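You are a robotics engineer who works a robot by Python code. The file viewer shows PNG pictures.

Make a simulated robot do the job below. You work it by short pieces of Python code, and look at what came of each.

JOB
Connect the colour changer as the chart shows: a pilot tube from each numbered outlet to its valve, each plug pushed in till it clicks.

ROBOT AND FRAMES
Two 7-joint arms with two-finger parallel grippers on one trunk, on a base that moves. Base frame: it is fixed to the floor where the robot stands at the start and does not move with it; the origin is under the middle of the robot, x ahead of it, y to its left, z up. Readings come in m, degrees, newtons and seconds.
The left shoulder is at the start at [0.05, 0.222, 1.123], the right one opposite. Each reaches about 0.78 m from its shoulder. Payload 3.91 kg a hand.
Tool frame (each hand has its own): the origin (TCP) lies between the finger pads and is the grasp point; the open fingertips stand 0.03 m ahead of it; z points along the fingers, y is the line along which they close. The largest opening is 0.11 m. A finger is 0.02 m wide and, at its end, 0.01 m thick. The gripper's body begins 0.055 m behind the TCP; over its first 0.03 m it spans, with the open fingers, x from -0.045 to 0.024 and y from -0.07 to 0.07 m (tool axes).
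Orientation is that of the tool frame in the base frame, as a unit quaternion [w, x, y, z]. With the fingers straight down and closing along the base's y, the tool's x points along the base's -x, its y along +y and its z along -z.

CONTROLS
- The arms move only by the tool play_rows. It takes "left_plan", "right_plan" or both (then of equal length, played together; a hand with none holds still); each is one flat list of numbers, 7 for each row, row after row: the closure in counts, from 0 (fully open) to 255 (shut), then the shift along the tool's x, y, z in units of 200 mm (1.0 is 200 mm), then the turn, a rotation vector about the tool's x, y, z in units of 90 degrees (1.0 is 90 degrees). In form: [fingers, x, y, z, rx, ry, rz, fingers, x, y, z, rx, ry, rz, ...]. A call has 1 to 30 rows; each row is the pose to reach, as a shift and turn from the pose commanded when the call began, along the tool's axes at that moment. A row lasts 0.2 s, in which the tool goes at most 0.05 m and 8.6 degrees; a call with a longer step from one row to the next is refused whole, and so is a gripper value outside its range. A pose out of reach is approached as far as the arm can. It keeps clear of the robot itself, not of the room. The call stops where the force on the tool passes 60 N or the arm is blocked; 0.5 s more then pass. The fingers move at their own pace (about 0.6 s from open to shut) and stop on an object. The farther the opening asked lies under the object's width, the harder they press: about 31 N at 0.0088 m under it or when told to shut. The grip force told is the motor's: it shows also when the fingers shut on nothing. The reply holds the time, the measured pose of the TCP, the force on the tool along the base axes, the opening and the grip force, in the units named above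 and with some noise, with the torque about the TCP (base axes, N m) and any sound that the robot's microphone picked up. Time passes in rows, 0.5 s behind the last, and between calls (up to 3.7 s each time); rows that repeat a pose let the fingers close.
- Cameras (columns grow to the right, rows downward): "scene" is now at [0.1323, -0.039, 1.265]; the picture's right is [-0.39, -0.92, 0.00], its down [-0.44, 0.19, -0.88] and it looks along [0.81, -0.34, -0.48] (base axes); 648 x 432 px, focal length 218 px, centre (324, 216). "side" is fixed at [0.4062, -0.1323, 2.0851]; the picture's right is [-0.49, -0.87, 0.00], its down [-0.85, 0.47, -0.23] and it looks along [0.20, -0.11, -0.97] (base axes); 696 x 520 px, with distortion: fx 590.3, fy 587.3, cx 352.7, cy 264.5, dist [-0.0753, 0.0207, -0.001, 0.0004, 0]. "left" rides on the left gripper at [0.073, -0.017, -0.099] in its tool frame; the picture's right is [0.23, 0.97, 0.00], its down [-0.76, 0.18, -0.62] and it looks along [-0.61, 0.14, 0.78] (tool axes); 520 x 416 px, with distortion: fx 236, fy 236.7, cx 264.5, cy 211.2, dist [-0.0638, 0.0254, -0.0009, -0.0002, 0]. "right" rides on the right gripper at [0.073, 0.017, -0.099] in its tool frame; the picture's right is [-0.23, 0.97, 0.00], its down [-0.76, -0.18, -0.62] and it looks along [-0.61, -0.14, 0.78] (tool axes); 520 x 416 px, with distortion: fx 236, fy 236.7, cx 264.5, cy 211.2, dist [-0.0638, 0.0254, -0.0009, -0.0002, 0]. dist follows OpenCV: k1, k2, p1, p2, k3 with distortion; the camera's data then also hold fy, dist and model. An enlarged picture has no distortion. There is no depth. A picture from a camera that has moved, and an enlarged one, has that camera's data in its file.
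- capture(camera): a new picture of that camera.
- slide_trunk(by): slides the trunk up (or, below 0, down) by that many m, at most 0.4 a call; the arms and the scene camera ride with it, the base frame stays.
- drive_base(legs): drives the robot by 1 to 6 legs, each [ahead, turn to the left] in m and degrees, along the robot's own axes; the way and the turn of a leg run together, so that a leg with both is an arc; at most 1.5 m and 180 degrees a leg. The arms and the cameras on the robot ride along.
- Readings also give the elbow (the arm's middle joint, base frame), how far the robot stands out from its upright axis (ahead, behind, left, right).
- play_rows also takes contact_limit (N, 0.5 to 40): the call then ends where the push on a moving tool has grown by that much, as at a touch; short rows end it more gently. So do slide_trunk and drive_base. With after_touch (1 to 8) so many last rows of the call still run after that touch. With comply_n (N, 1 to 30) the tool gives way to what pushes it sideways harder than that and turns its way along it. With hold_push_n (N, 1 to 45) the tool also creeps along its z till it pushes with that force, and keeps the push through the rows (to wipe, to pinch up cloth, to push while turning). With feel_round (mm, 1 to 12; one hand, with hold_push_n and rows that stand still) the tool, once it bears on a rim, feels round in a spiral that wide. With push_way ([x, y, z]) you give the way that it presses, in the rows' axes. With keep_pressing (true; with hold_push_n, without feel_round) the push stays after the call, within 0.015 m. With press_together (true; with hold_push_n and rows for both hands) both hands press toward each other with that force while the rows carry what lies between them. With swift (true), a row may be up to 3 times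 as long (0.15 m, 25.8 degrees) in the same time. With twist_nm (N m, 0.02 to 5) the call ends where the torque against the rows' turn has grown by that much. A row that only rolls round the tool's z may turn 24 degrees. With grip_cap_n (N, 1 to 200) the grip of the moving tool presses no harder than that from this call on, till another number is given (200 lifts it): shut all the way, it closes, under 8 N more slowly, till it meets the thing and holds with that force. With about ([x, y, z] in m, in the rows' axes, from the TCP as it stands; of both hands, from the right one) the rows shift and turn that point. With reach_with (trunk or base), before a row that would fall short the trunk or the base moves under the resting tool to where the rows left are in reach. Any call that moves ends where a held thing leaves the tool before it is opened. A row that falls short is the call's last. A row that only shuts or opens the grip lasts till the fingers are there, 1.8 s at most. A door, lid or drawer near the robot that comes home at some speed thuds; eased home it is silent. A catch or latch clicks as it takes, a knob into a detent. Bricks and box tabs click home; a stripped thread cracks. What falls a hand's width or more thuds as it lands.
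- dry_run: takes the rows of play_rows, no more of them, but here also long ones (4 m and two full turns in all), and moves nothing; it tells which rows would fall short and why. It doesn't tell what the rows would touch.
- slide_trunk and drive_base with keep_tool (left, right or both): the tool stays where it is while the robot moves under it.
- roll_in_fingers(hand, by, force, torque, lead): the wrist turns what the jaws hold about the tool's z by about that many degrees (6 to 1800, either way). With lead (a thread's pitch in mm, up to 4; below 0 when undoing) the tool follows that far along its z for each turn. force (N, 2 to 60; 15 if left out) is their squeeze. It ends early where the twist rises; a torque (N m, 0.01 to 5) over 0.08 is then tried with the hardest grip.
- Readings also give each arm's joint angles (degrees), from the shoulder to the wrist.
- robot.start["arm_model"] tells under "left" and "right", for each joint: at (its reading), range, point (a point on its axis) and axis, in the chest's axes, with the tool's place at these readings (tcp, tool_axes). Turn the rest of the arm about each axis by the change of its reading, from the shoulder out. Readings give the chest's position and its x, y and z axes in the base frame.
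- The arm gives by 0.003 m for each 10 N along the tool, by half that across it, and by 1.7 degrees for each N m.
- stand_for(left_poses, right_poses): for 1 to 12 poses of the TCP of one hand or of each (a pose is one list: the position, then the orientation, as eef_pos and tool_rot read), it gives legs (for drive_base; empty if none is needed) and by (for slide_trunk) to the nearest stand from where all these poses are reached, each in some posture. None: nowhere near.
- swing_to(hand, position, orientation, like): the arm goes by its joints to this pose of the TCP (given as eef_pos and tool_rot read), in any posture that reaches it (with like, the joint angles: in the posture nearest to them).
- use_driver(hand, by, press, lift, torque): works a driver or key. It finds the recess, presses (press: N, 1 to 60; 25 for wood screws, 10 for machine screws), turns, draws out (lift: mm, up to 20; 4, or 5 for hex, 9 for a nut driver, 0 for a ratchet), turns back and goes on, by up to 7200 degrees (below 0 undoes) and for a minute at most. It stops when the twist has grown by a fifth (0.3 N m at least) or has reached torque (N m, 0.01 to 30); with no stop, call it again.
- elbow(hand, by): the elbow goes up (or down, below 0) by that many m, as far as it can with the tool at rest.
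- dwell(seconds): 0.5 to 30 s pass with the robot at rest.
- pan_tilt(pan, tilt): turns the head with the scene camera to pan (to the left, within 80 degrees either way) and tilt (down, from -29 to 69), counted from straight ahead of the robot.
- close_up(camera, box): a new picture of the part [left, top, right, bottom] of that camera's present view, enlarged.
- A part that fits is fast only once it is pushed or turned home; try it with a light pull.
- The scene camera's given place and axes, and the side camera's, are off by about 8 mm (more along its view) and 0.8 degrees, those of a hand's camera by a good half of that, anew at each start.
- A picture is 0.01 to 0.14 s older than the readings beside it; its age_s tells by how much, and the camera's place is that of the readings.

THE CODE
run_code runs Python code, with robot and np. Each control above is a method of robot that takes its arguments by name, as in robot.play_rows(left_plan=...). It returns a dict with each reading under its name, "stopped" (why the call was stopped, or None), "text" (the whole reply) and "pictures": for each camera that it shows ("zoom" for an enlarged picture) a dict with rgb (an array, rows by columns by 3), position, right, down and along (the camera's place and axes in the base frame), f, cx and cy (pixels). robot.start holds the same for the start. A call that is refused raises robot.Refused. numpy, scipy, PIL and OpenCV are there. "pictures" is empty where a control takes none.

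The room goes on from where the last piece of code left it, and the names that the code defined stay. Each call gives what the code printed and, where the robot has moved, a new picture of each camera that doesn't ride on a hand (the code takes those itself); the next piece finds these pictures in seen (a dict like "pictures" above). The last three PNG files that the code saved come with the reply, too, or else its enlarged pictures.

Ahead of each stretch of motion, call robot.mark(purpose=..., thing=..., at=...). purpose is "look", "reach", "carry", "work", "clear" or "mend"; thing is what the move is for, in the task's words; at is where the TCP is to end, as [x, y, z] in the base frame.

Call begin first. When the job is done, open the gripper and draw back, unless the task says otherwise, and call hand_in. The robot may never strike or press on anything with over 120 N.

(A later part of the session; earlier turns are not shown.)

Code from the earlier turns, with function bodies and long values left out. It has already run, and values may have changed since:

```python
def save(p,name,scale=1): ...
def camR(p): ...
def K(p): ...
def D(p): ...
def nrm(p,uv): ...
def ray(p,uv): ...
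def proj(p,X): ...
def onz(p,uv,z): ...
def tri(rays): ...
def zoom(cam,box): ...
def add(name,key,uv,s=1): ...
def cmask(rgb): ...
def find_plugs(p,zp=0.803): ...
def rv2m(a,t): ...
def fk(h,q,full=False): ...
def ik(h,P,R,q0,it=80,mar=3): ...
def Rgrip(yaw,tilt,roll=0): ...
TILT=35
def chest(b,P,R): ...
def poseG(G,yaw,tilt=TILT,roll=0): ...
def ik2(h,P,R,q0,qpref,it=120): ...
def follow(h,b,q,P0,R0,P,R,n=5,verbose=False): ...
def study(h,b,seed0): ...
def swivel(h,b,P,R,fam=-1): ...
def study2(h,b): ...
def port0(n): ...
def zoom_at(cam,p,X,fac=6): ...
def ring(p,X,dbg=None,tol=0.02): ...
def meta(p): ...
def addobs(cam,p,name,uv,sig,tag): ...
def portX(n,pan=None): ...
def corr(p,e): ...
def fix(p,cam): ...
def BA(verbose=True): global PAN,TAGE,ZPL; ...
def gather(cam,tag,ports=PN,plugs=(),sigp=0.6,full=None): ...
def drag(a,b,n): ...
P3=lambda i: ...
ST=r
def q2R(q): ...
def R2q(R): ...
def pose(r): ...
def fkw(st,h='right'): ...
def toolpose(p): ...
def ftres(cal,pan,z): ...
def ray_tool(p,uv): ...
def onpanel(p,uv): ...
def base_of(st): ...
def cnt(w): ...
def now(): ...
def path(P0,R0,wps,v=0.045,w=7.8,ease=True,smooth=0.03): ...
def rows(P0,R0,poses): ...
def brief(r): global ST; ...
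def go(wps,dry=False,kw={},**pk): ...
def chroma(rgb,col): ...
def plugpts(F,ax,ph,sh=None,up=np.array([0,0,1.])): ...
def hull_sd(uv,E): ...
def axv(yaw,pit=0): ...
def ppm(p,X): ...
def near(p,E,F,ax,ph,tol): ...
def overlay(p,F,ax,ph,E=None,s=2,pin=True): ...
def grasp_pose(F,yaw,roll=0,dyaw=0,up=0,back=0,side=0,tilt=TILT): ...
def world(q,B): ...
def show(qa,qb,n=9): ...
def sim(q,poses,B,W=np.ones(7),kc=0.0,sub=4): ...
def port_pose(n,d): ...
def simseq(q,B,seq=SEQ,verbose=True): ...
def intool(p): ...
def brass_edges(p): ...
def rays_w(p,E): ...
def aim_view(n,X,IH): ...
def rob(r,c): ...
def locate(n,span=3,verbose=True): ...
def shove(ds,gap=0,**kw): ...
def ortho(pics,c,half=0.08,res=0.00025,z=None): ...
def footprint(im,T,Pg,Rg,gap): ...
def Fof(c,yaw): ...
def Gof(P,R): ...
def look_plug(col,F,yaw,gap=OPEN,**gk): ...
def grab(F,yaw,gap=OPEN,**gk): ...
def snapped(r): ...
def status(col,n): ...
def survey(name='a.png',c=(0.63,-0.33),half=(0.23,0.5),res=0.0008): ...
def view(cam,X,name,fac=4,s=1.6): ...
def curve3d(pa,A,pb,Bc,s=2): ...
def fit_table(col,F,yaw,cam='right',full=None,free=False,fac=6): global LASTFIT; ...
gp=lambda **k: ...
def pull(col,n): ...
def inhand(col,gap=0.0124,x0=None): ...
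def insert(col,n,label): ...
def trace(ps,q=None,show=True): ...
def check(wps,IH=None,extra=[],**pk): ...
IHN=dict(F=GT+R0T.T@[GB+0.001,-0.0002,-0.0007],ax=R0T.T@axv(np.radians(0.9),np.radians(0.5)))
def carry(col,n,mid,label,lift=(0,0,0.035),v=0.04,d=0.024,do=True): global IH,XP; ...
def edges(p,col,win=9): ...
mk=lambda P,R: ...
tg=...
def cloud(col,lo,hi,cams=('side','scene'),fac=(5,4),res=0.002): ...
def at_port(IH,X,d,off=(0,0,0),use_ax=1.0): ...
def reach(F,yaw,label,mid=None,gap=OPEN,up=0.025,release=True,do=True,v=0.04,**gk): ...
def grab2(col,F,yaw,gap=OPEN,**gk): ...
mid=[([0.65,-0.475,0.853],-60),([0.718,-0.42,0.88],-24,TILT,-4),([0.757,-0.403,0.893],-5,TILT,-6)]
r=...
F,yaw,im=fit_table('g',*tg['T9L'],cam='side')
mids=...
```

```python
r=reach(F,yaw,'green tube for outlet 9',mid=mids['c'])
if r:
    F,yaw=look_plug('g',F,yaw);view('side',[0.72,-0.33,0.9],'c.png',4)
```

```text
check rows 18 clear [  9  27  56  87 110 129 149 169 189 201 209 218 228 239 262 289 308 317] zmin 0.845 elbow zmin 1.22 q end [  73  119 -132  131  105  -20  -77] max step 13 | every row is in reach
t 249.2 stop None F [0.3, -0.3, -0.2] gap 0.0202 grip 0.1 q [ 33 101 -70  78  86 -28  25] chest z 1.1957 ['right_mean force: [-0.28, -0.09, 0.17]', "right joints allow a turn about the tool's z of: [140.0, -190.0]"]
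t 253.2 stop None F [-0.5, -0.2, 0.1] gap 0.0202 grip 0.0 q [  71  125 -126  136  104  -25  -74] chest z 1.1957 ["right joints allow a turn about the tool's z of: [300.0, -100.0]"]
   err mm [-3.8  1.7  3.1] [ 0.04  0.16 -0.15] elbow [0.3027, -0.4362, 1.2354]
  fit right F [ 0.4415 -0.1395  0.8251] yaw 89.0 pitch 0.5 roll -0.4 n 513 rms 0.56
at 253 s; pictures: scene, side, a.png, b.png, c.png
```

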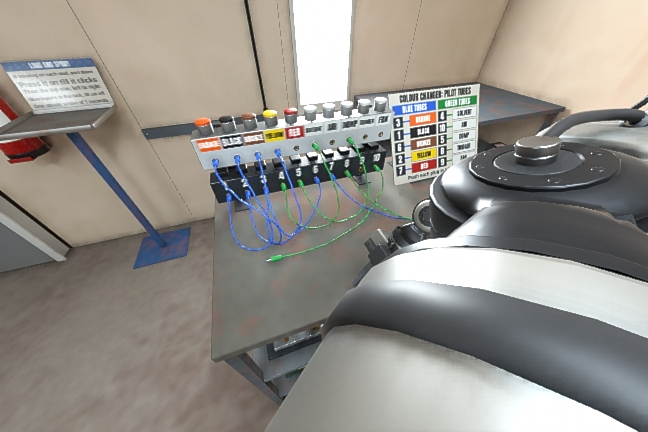

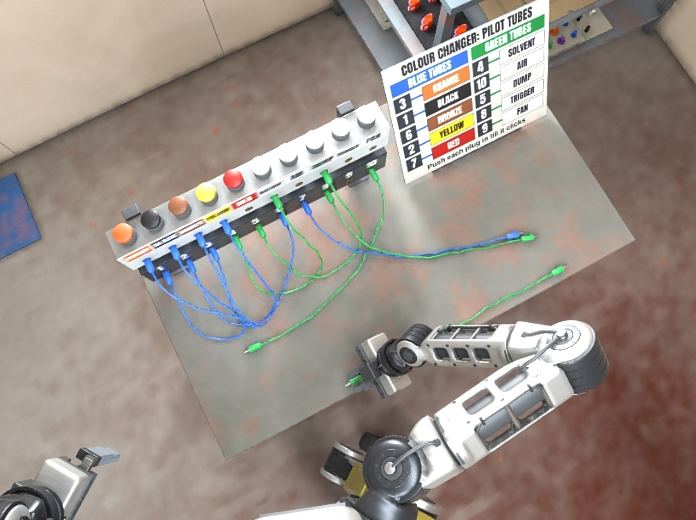

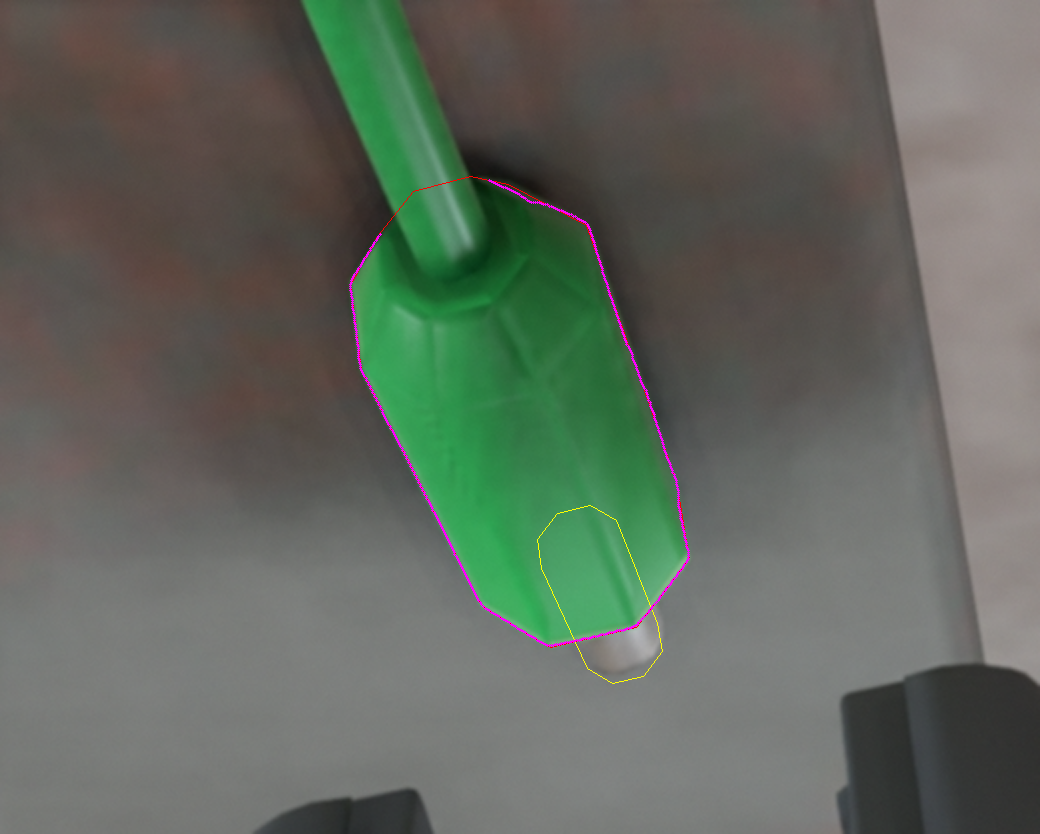

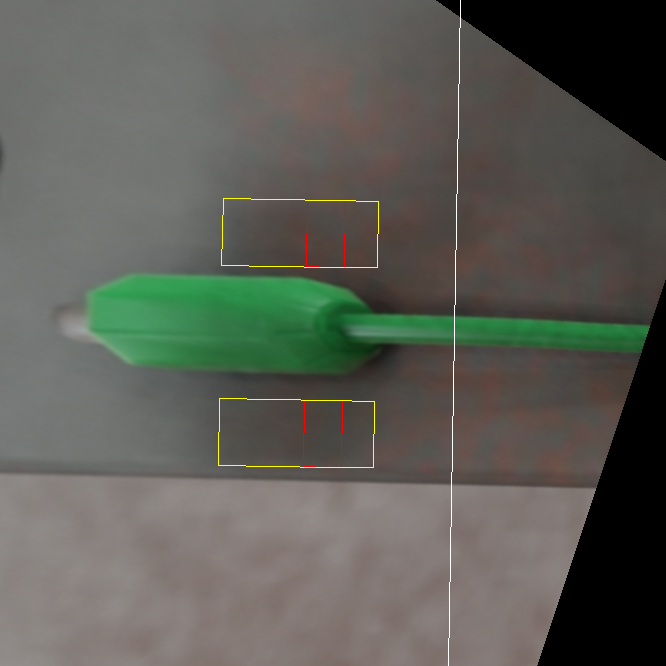

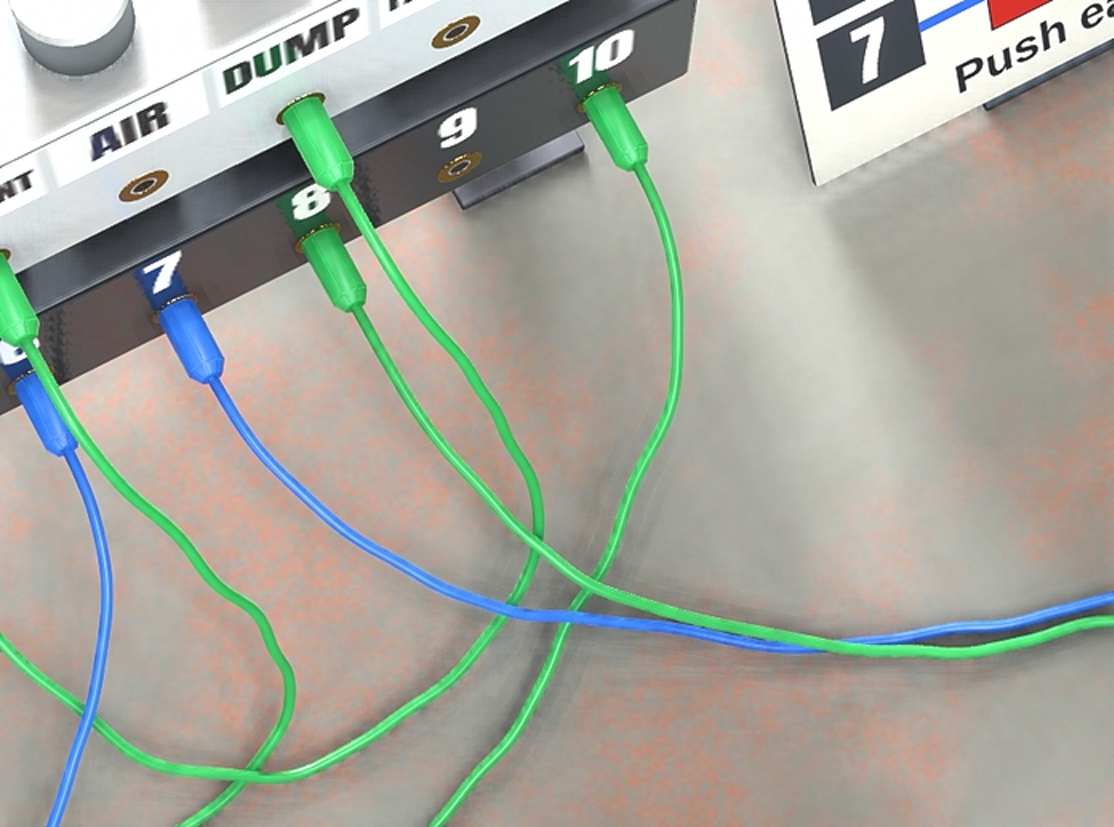

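```python
r=grab2('g',F,yaw,back=-0.0013)
def tr(mid,n,lift,v=0.025):
    P,R,_=now();wps=[(P+lift,R,0)]+[(*poseG(m[0],m[1],*m[2:]),0) for m in mid]+[(*at_port(IHN,portX(n)+[0.001,-0.001,0],0.024),0)]
    check(wps,IHN,extra=[(*at_port(IHN,portX(n),-0.007),0)],v=v,w=7.8)
    t=trace(path(P,R,wps,v=v,w=7.8),show=False);print('    q6',[int(x[0][5]) for x in t],'q5',[int(x[0][4]) for x in t])
if r:
    I0=inhand('g');save(I0['im'],'c.png')
    for ROLL in(12,17):
        ms={'a':[([0.545,-0.155,0.875],82),([0.63,-0.26,0.91],62),([0.69,-0.355,0.925],35,TILT,4),([0.755,-0.355,0.90],8,TILT,ROLL-2)],
            'b':[([0.545,-0.155,0.875],88),([0.635,-0.27,0.91],75),([0.70,-0.365,0.925],48,TILT,0),([0.76,-0.358,0.90],15,TILT,ROLL-4)],
            'c':[([0.545,-0.155,0.875],70),([0.625,-0.26,0.91],35,TILT,-8),([0.69,-0.37,0.925],5,TILT,-5),([0.755,-0.36,0.90],0,TILT,ROLL-4)]}
        for k,m in ms.items(): print(ROLL,k);tr(m,'O9',(0.012,0,0.022),v=0.03)
```

```text
t 254.5 stop None F [0.4, 0.2, -0.5] gap 0.0202 grip 0.0 q [  73  119 -132  131  105  -21  -77] chest z 1.1957 ["right joints allow a turn about the tool's z of: [300.0, -100.0]"]
  fit right F [ 0.4417 -0.1402  0.8247] yaw 88.9 pitch 0.4 roll 0.6 n 458 rms 0.69
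  left to go: along 1.0 side 0.0 up 0.5 mm, yaw -0.1
t 255.2 stop None F [-0.1, 0.8, -0.3] gap 0.0116 grip 30.9 q [  73  119 -132  131  104  -21  -76] chest z 1.1957 ["right joints allow a turn about the tool's z of: [300.0, -100.0]"]
  in hand: fwd/side/up mm [ 0.29 -0.3   0.02] yaw/pitch/roll [0.4 1.3 0.4] score 229 rms 1.13
12 a
  check rows 20 clear [312 301 276 250 223 204 189 173 158 143 131 120 110  96  78  59  40  24  15  11] zmin 0.841 elbow zmin 1.21 q end [ 55 100 -88  78 112 -24   9] max step 14 | every row is in reach
    q6 [-22, -25, -28, -30, -32, -34, -36, -38, -40, -41, -41, -41, -41, -39, -35, -30, -26, -22, -20, -19] q5 [104, 106, 108, 110, 111, 114, 117, 120, 121, 123, 125, 126, 127, 128, 127, 126, 124, 119, 113, 109]
12 b
  check rows 22 clear [312 300 275 247 220 200 184 167 150 134 119 107  95  84  75  64  50  35  23  17  13  11] zmin 0.841 elbow zmin 1.21 q end [ 55 100 -88  78 112 -24   9] max step 15 | every row is in reach
    q6 [-22, -26, -30, -33, -37, -40, -43, -47, -50, -52, -53, -52, -50, -49, -45, -40, -36, -31, -27, -23, -20, -19] q5 [104, 106, 109, 112, 114, 118, 121, 124, 126, 128, 129, 130, 131, 131, 131, 131, 130, 129, 125, 119, 112, 108]
12 c
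  check rows 18 clear [312 301 275 249 225 213 203 192 176 160 142 125 107  88  62  35  18  11] zmin 0.842 elbow zmin 1.20 q end [  79  100 -106   78  104  -28   12] max step 15 | every row is in reach
    q6 [-22, -25, -24, -23, -22, -19, -17, -17, -21, -24, -26, -28, -30, -31, -29, -27, -26, -26] q5 [104, 106, 105, 104, 101, 96, 88, 77, 67, 63, 64, 65, 65, 68, 77, 89, 95, 98]
17 a
  check rows 20 clear [312 301 275 248 222 204 187 171 156 142 130 119 109  94  76  58  40  24  15  11] zmin 0.841 elbow zmin 1.21 q end [ 64 100 -96  75 126 -25  -3] max step 10 | every row is in reach
    q6 [-22, -25, -28, -30, -32, -34, -36, -38, -40, -41, -41, -41, -41, -39, -36, -33, -30, -26, -23, -21] q5 [104, 106, 108, 110, 112, 115, 117, 120, 122, 123, 125, 126, 127, 128, 129, 130, 131, 130, 126, 123]
17 b
  check rows 22 clear [312 300 274 247 220 200 182 165 149 132 118 105  94  83  74  63  49  35  23  17  13  11] zmin 0.841 elbow zmin 1.21 q end [ 63 100 -96  75 126 -25  -4] max step 12 | every row is in reach
    q6 [-22, -26, -30, -33, -37, -40, -44, -47, -50, -53, -53, -51, -50, -49, -46, -42, -39, -36, -32, -26, -23, -21] q5 [104, 106, 109, 112, 114, 118, 121, 124, 126, 128, 129, 130, 131, 131, 133, 134, 135, 135, 134, 130, 126, 124]
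17 c
  check rows 18 clear [312 301 275 249 225 213 203 192 175 159 141 124 107  88  61  35  18  11] zmin 0.842 elbow zmin 1.19 q end [  85  101 -112   75  117  -29    1] max step 17 | every row is in reach
    q6 [-22, -25, -24, -23, -21, -19, -17, -17, -21, -24, -26, -28, -30, -31, -28, -27, -27, -26] q5 [104, 106, 105, 104, 100, 96, 88, 77, 67, 63, 64, 65, 65, 69, 84, 101, 108, 111]
at 255 s; pictures: scene, side, a.png, c.png
```

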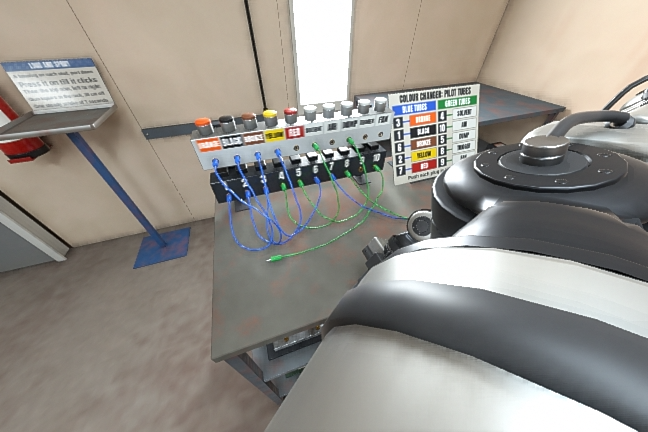

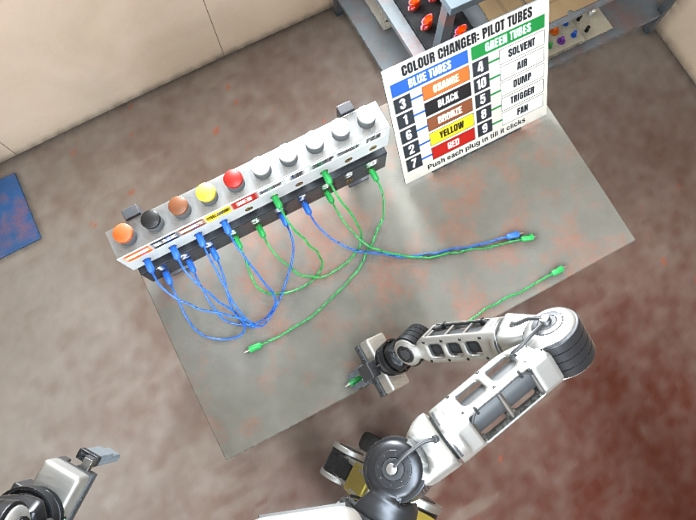

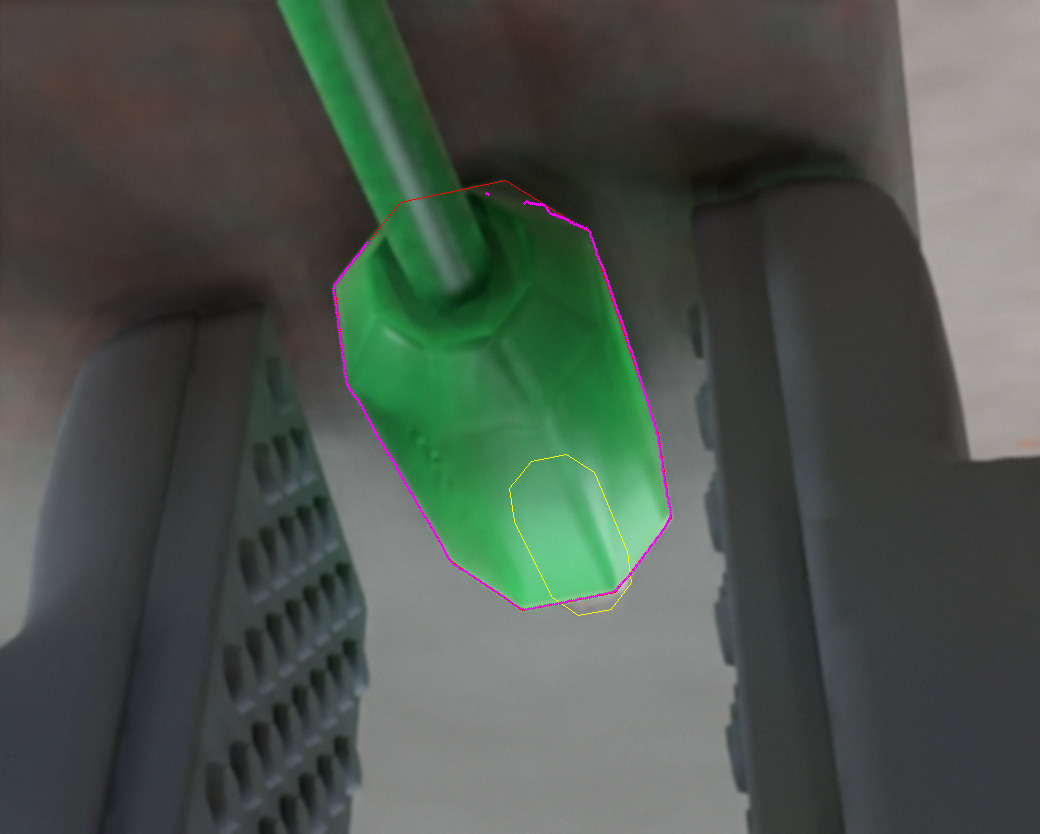

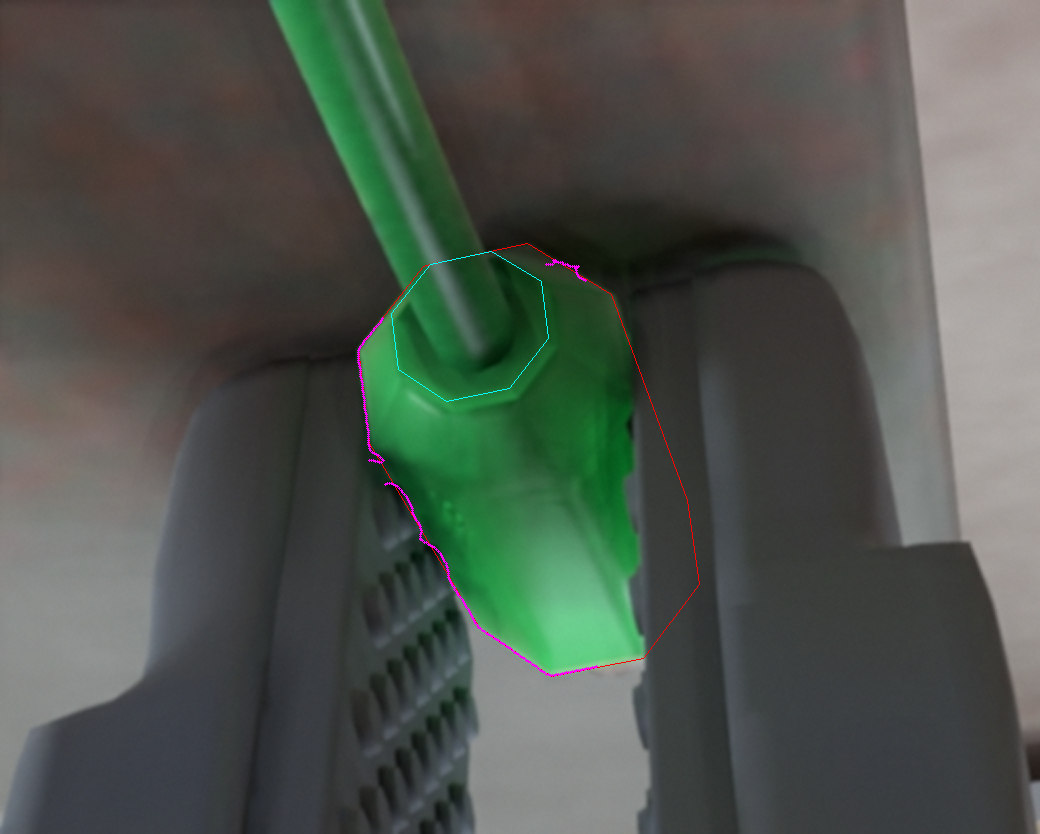

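```python
ROLL=17
mid=[([0.545,-0.152,0.858],82),([0.625,-0.255,0.885],62),([0.688,-0.357,0.905],35,TILT,4),([0.755,-0.355,0.897],8,TILT,15)]
ok=carry('g','O9',mid,'green tube to outlet 9',lift=(0.012,0,0.018),v=0.022)
```

```text
in hand: fwd/side/up mm [ 0.18 -0.28  0.08] yaw/pitch/roll [0.4 1.3 0.3] score 231 rms 1.25
  check rows 24 clear [313 304 285 264 244 223 208 196 185 174 162 151 142 133 125 117 109  97  79  60  42  25  15  11] zmin 0.835 elbow zmin 1.21 q end [ 64 100 -96  75 126 -25  -4] max step 11 | every row is in reach
t 260.6 stop None F [0.4, 0.1, 0.9] gap 0.0116 grip 31.1 q [ 65 105 -99  84 123 -22  -1] chest z 1.1956 ["right joints allow a turn about the tool's z of: [200.0, -180.0]"]
   rows 24 err mm [0.8 2.2 0.7] deg [ 0.28 -0.1   0.13]
  in hand: fwd/side/up mm [ 0.39 -0.32  0.02] yaw/pitch/roll [0.7 1.  0.2] score 245 rms 1.03
  port O9 offset mm [1.94 0.1  0.4 ] pts [('O6', 243, 0.18), ('O7', 261, 0.12), ('O8', 257, 0.1), ('O9', 122, 0.05), ('O10', 118, 0.12)]
  tip to port: along -12.73 lat 1.06 up 1.51 mm; axis yaw -0.3 pitch 0.5
at 261 s; pictures: scene, side, c.png, a.png, b.png
```

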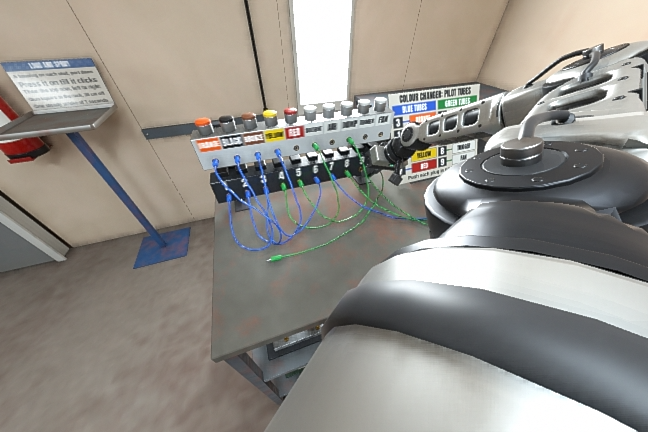

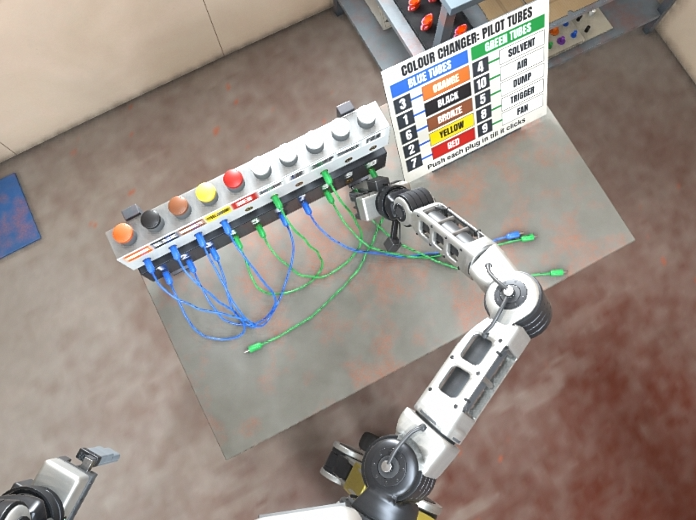

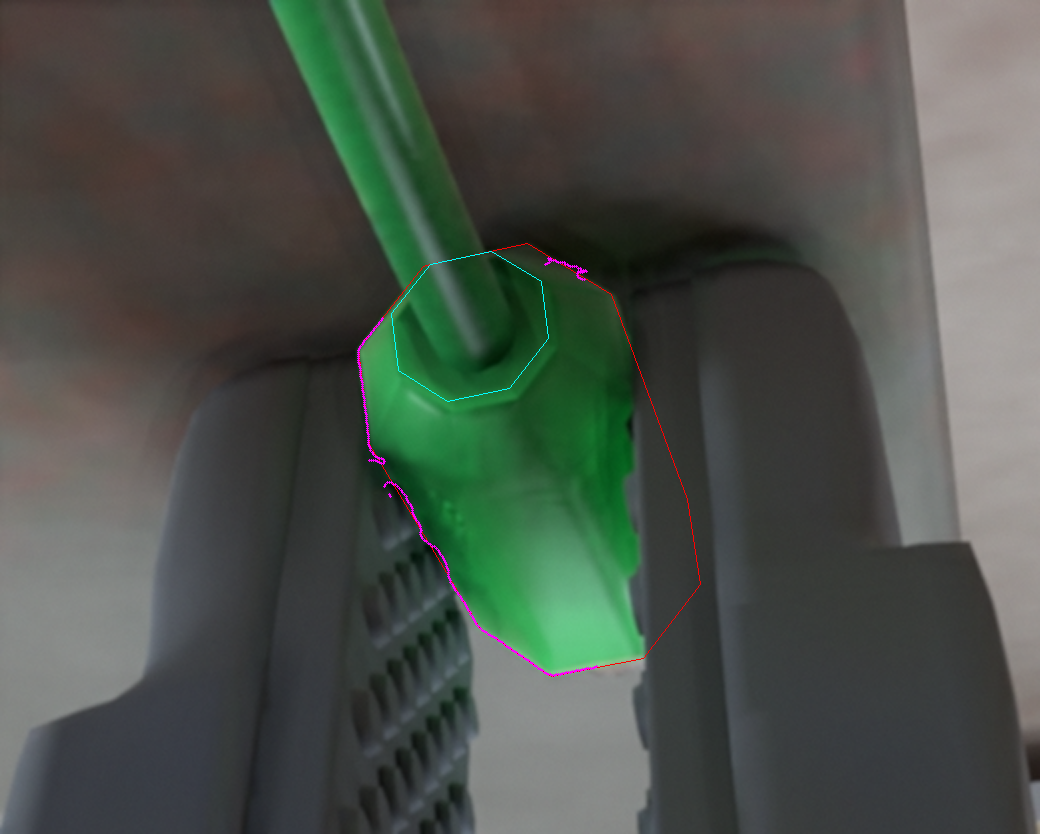

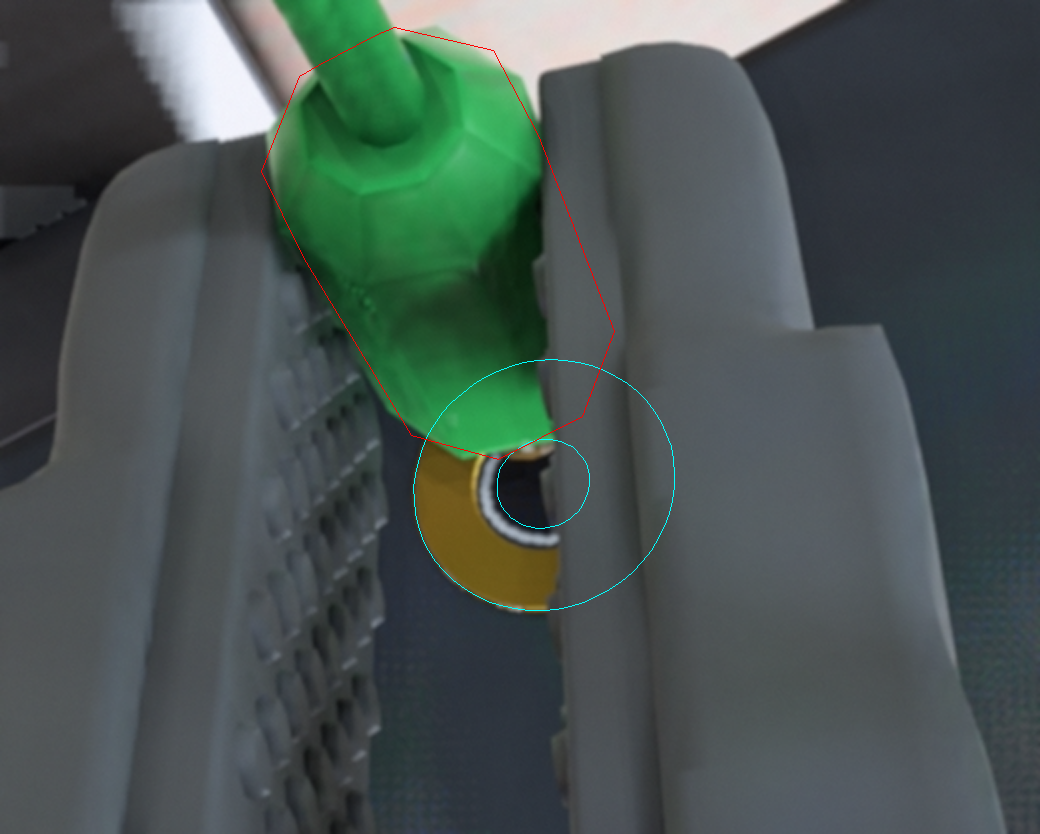

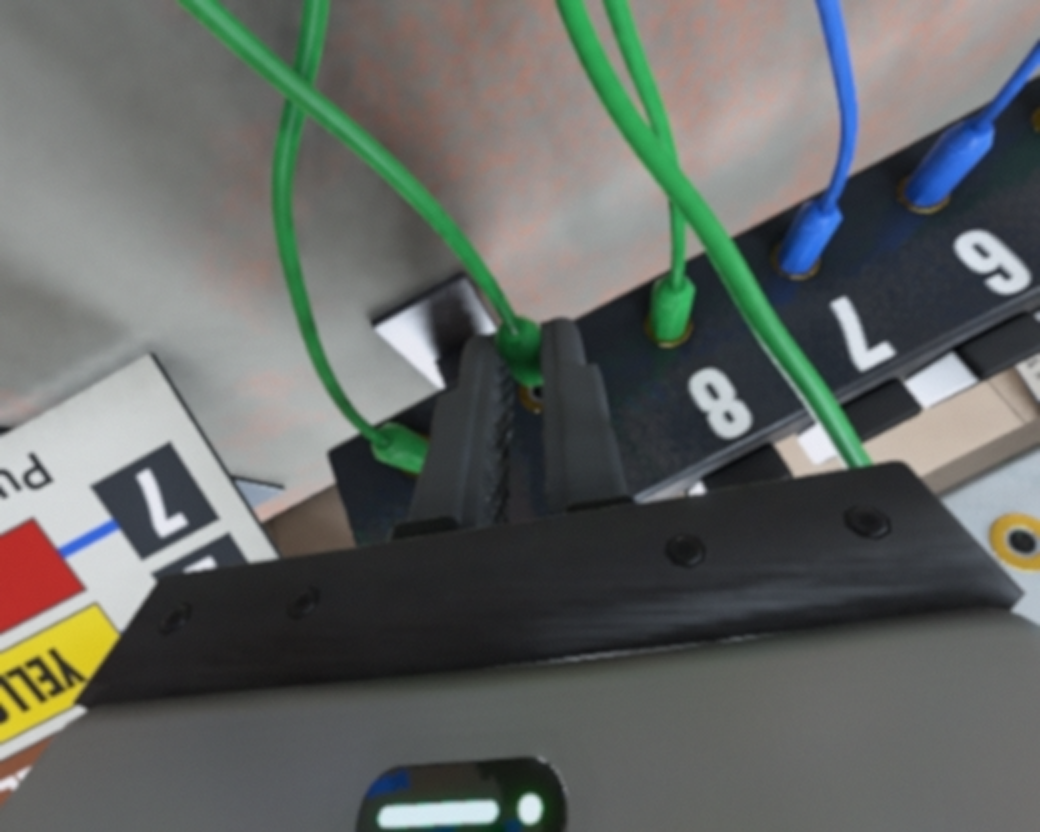

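```python
r=insert('g','O9','green plug into outlet 9')
if snapped(r): r=pull('g','O9')
survey('b.png');view('side',[0.48,-0.63,0.825],'c.png',5);
```

```text
t 262.9 stop None F [-14.4, 2.3, 2.0] gap 0.0116 grip 31.0 q [ 66 100 -98  75 126 -28  -4] chest z 1.1963 ["right joints allow a turn about the tool's z of: [200.0, -170.0]", 'heard: snap']
  in hand: fwd/side/up mm [-0.12 -0.2   0.13] yaw/pitch/roll [0.7 1.  0.3] score 247 rms 1.23
  tip to port: along 11.35 lat 0.14 up 0.27 mm; axis yaw 0.4 pitch -0.9
t 263.7 stop None F [3.6, 0.5, -0.8] gap 0.0116 grip 31.0 q [ 66 101 -98  77 125 -25  -3] chest z 1.196 ['right_mean force: [3.86, 0.63, -0.82]', "right joints allow a turn about the tool's z of: [200.0, -170.0]"]
  in hand: fwd/side/up mm [ 0.   -0.23  0.06] yaw/pitch/roll [0.7 1.1 0.2] score 252 rms 1.06
  tip to port: along 11.64 lat 0.08 up 0.38 mm; axis yaw -0.3 pitch 0.4
   g [ 0.606 -0.   ] yaw 84 area 452
   b [ 0.549 -0.613] yaw -104 area 438
   g [ 0.528 -0.639] yaw -106 area 457
at 264 s; pictures: scene, side, a.png, b.png, c.png
```

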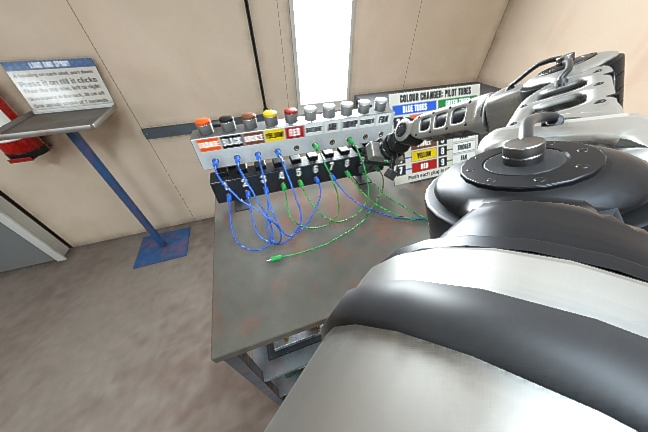

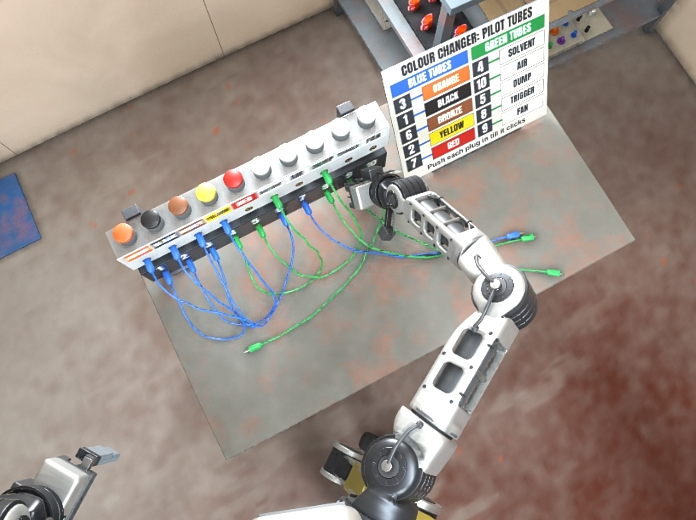

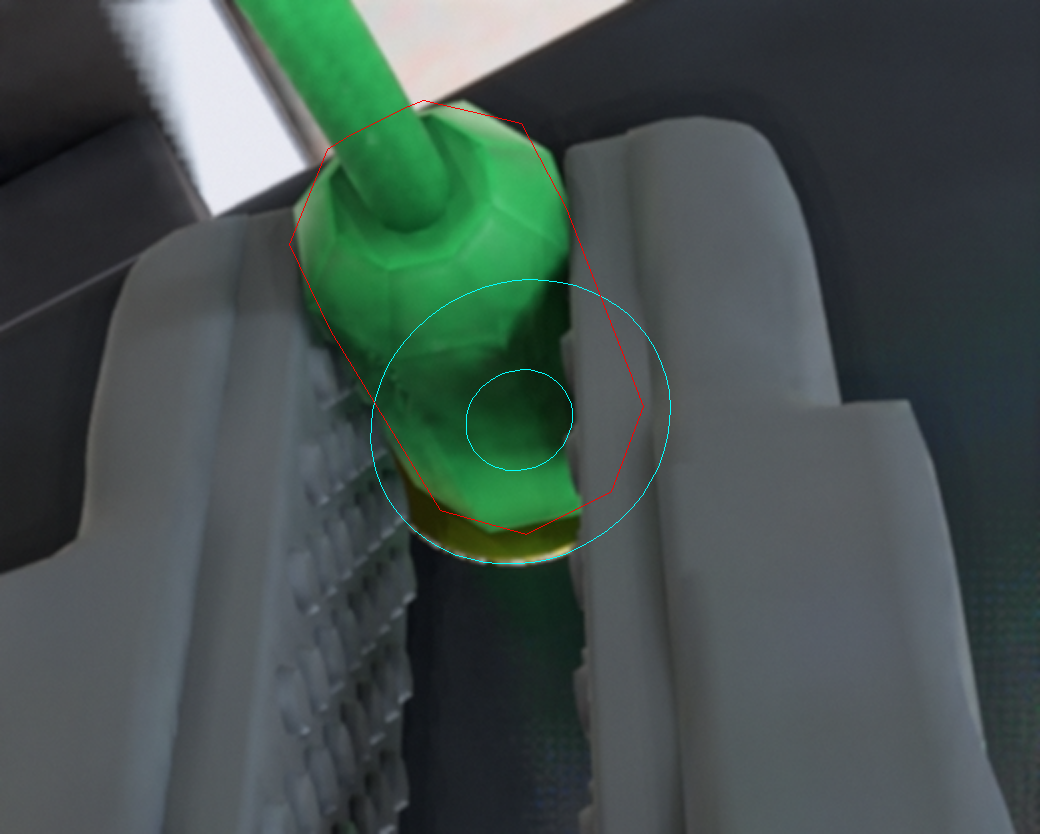

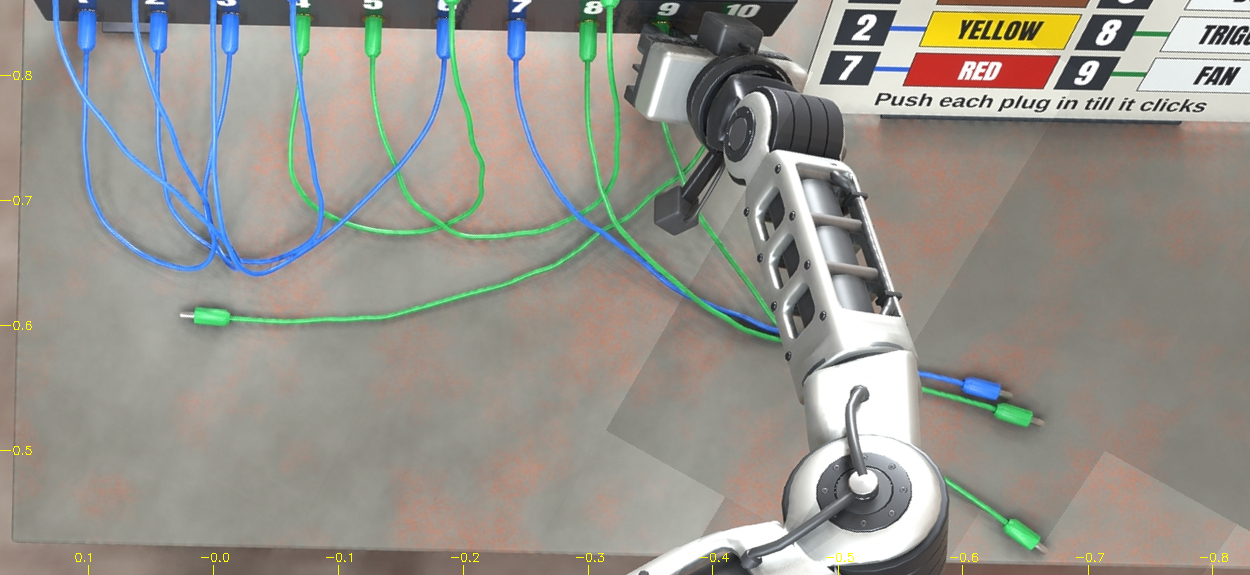

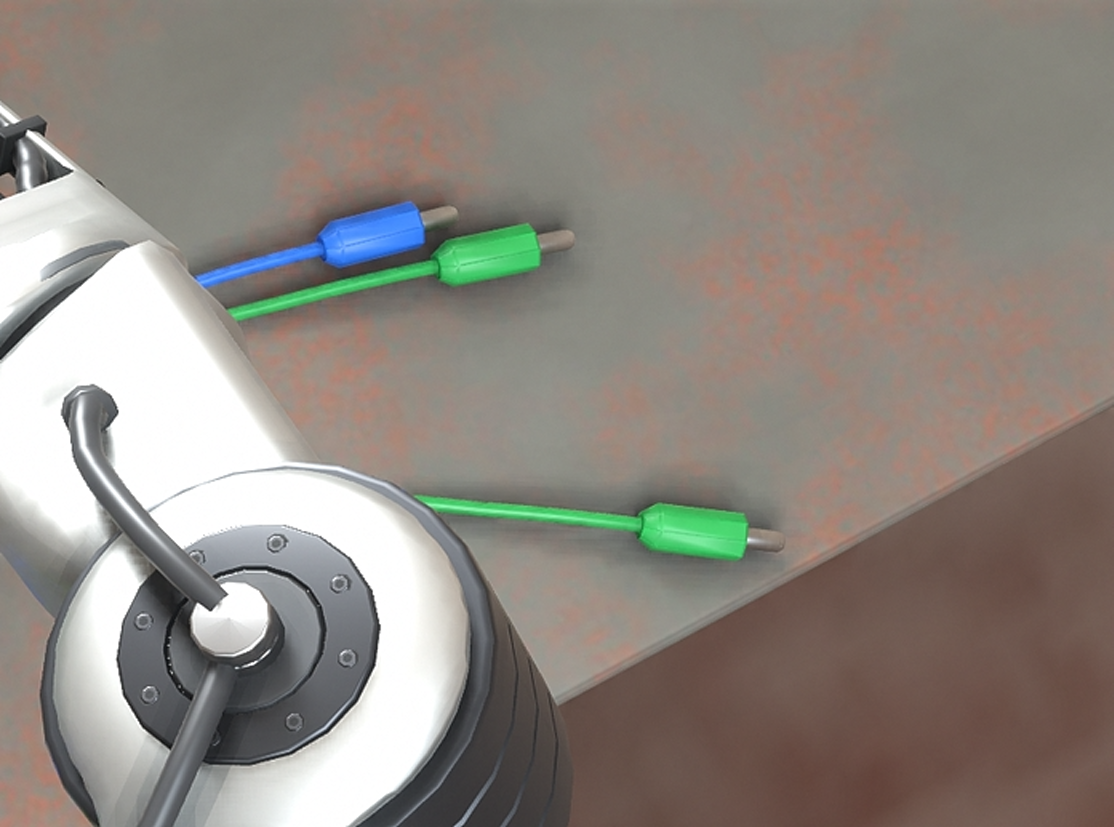

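```python
ROLL=0
F,yaw,im=fit_table('g',Fof((0.434,-0.645),-124),-124,cam='side');save(im,'a.png')
B=base_of(ST);Pg,Rg=grasp_pose(F,yaw)
for fam in(-1,1): print('  fam',fam,' | '.join('%s m%d e%.2f'%(q.round().astype(int).tolist(),m,e) for m,q,e in swivel('right',B,Pg,Rg,fam) if m>-15))
mids={'a':[([0.70,-0.39,0.96],-15,TILT,8),([0.56,-0.56,0.93],-80)],
      'b':[([0.72,-0.39,0.97],-25,TILT,5),([0.63,-0.50,0.97],-75),([0.52,-0.60,0.91],-115)],
      'c':[([0.70,-0.40,0.96],0,TILT,8),([0.57,-0.56,0.95],-45),([0.48,-0.63,0.90],-100)]}
for k,m in mids.items():
    print(k);reach(F,yaw,'',mid=m,do=False)
```

```text
fit side F [ 0.4248 -0.6564  0.8249] yaw -126.4 pitch 0.0 roll -0.0 n 189 rms 0.24
  fam -1 [32, 105, -120, 71, 109, -36, 124] m27 e1.24 | [0, 102, -100, 71, 126, -29, 117] m38 e1.24 | [-29, 102, -80, 71, 143, -24, 108] m20 e1.23 | [-61, 105, -60, 71, 172, -21, 88] m-7 e1.22 | [-61, 42, 60, 71, 38, -84, 109] m4 e1.09 | [-29, 33, 80, 71, -1, -94, 82] m21 e0.99 | [0, 33, 100, 71, -36, -86, 58] m29 e0.96 | [32, 42, 120, 71, -71, -63, 41] m27 e1.01
  fam 1 [32, 105, -120, 71, -71, 36, -56] m27 e1.24 | [0, 102, -100, 71, -54, 29, -63] m44 e1.24 | [-29, 102, -80, 71, -37, 24, -72] m36 e1.23 | [-61, 105, -60, 71, -8, 21, -92] m4 e1.22 | [-61, 42, 60, 71, -142, 84, -71] m4 e1.09 | [0, 33, 100, 71, 144, 86, -122] m20 e0.96 | [32, 42, 120, 71, 109, 63, -139] m27 e1.01
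a
  check rows 20 clear [ 10  28  56  85 103 116 129 144 158 166 175 185 197 213 225 233 244 255 264 267] zmin 0.845 elbow zmin 1.21 q end [  58  110 -131   71   94  -45  127] max step 25 | every row is in reach
b
  check rows 21 clear [ 10  27  40  52  65  76  88  99 109 115 122 131 146 163 173 182 194 216 242 260 267] zmin 0.845 elbow zmin 1.21 q end [  48  108 -127   71  100  -41  126] max step 25 | every row is in reach
c
  check rows 22 clear [ 10  28  58  88 111 128 147 165 185 205 216 221 227 234 242 251 254 255 258 262 266 267] zmin 0.845 elbow zmin 1.21 q end [-47 103 -68  71 158 -22  98] max step 20 | every row is in reach
at 264 s; pictures: scene, side, a.png
```

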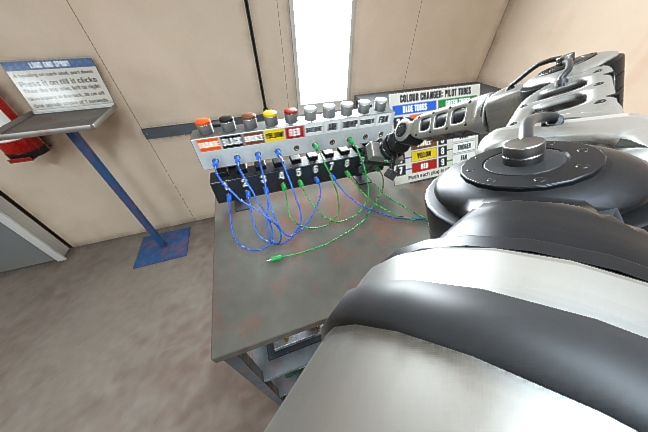

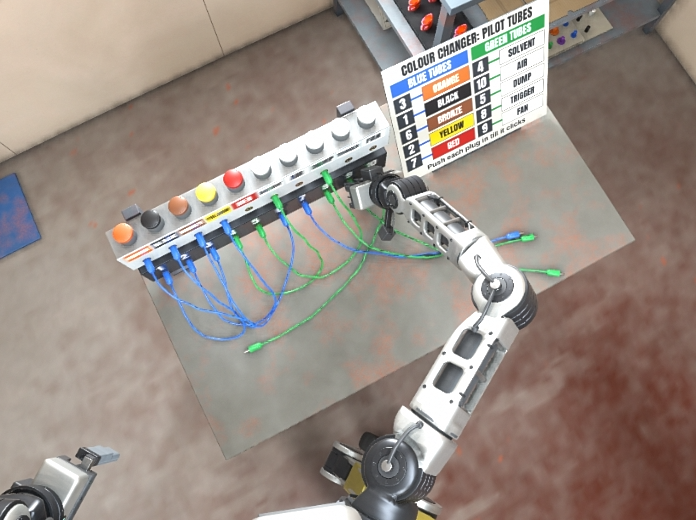

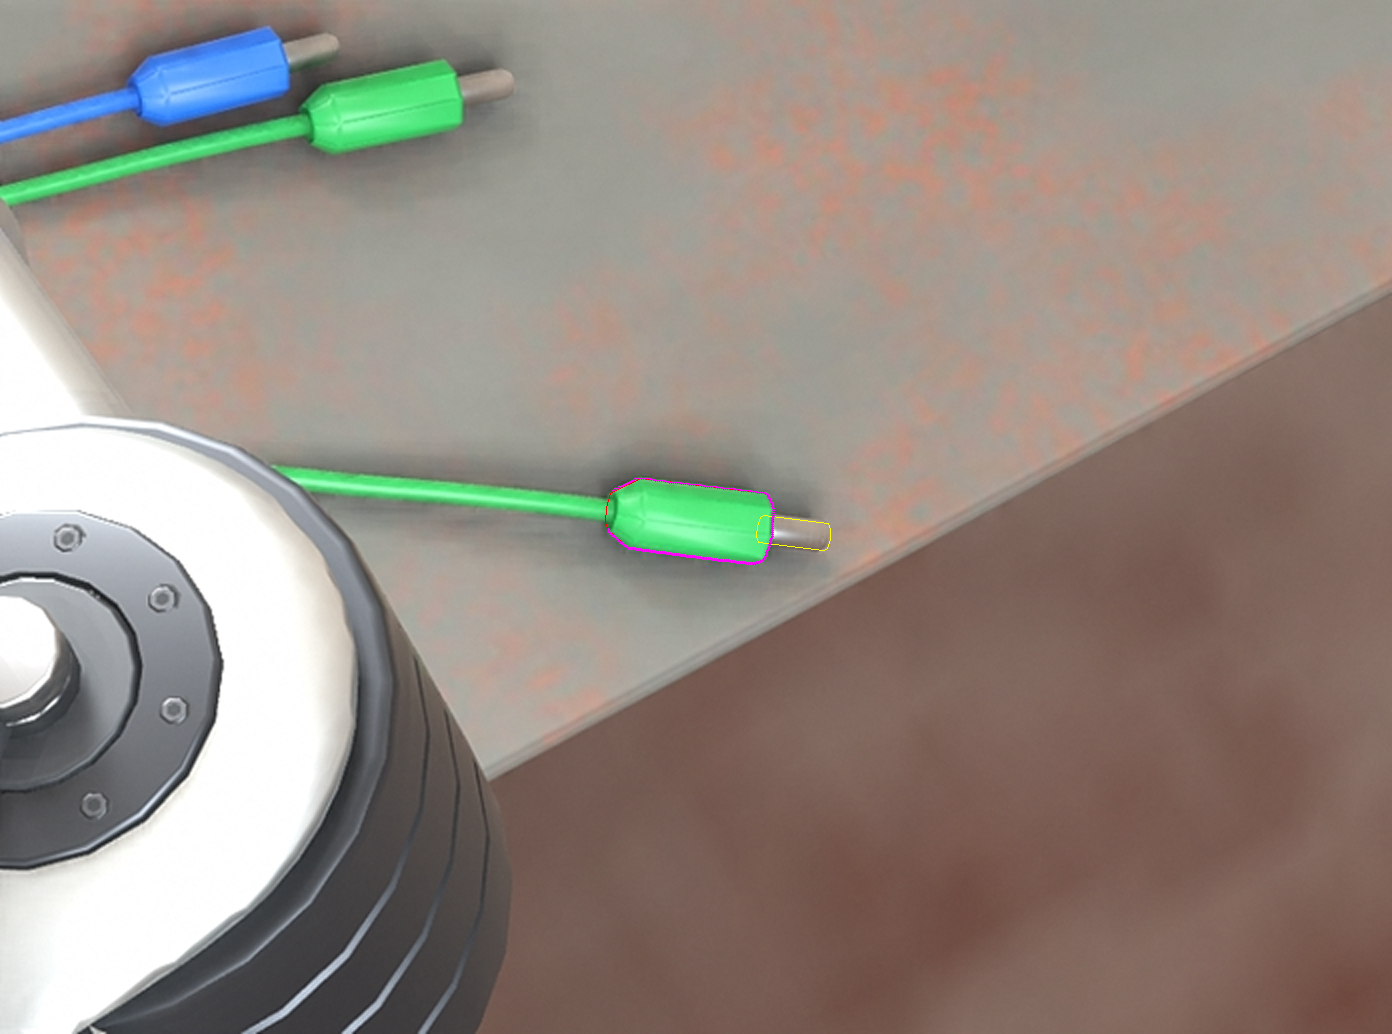

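```python
r=reach(F,yaw,'free green plug of the tube from outlet 9',mid=[([0.715,-0.395,0.97],-22,TILT,6),([0.63,-0.50,0.965],-75),([0.52,-0.60,0.91],-115)])
if r:
    F,yaw=look_plug('g',F,yaw);view('side',[0.68,-0.38,0.86],'c.png',3.5)
```

```text
check rows 21 clear [ 10  27  44  59  75  85  95 105 113 118 123 131 146 163 173 182 194 216 242 260 267] zmin 0.845 elbow zmin 1.21 q end [  47  108 -127   71  100  -41  126] max step 24 | every row is in reach
t 264.7 stop None F [0.5, 1.0, -0.6] gap 0.0204 grip 0.0 q [ 66 101 -98  77 125 -25  -3] chest z 1.1963 ['right_mean force: [0.26, 0.14, 0.13]', "right joints allow a turn about the tool's z of: [200.0, -170.0]"]
t 269.3 stop None F [0.5, -0.3, 0.4] gap 0.0204 grip 0.1 q [  45  112 -121   74   98  -44  126] chest z 1.1949 ["right joints allow a turn about the tool's z of: [50.0, -290.0]"]
   err mm [ 0.4 -1.1 -0.5] [-0.05  0.12  0.16] elbow [0.3841, -0.4184, 1.2585]
  fit right F [ 0.4238 -0.6564  0.8257] yaw -126.2 pitch 0.0 roll 0.1 n 501 rms 0.36
at 269 s; pictures: scene, side, a.png, b.png, c.png
```

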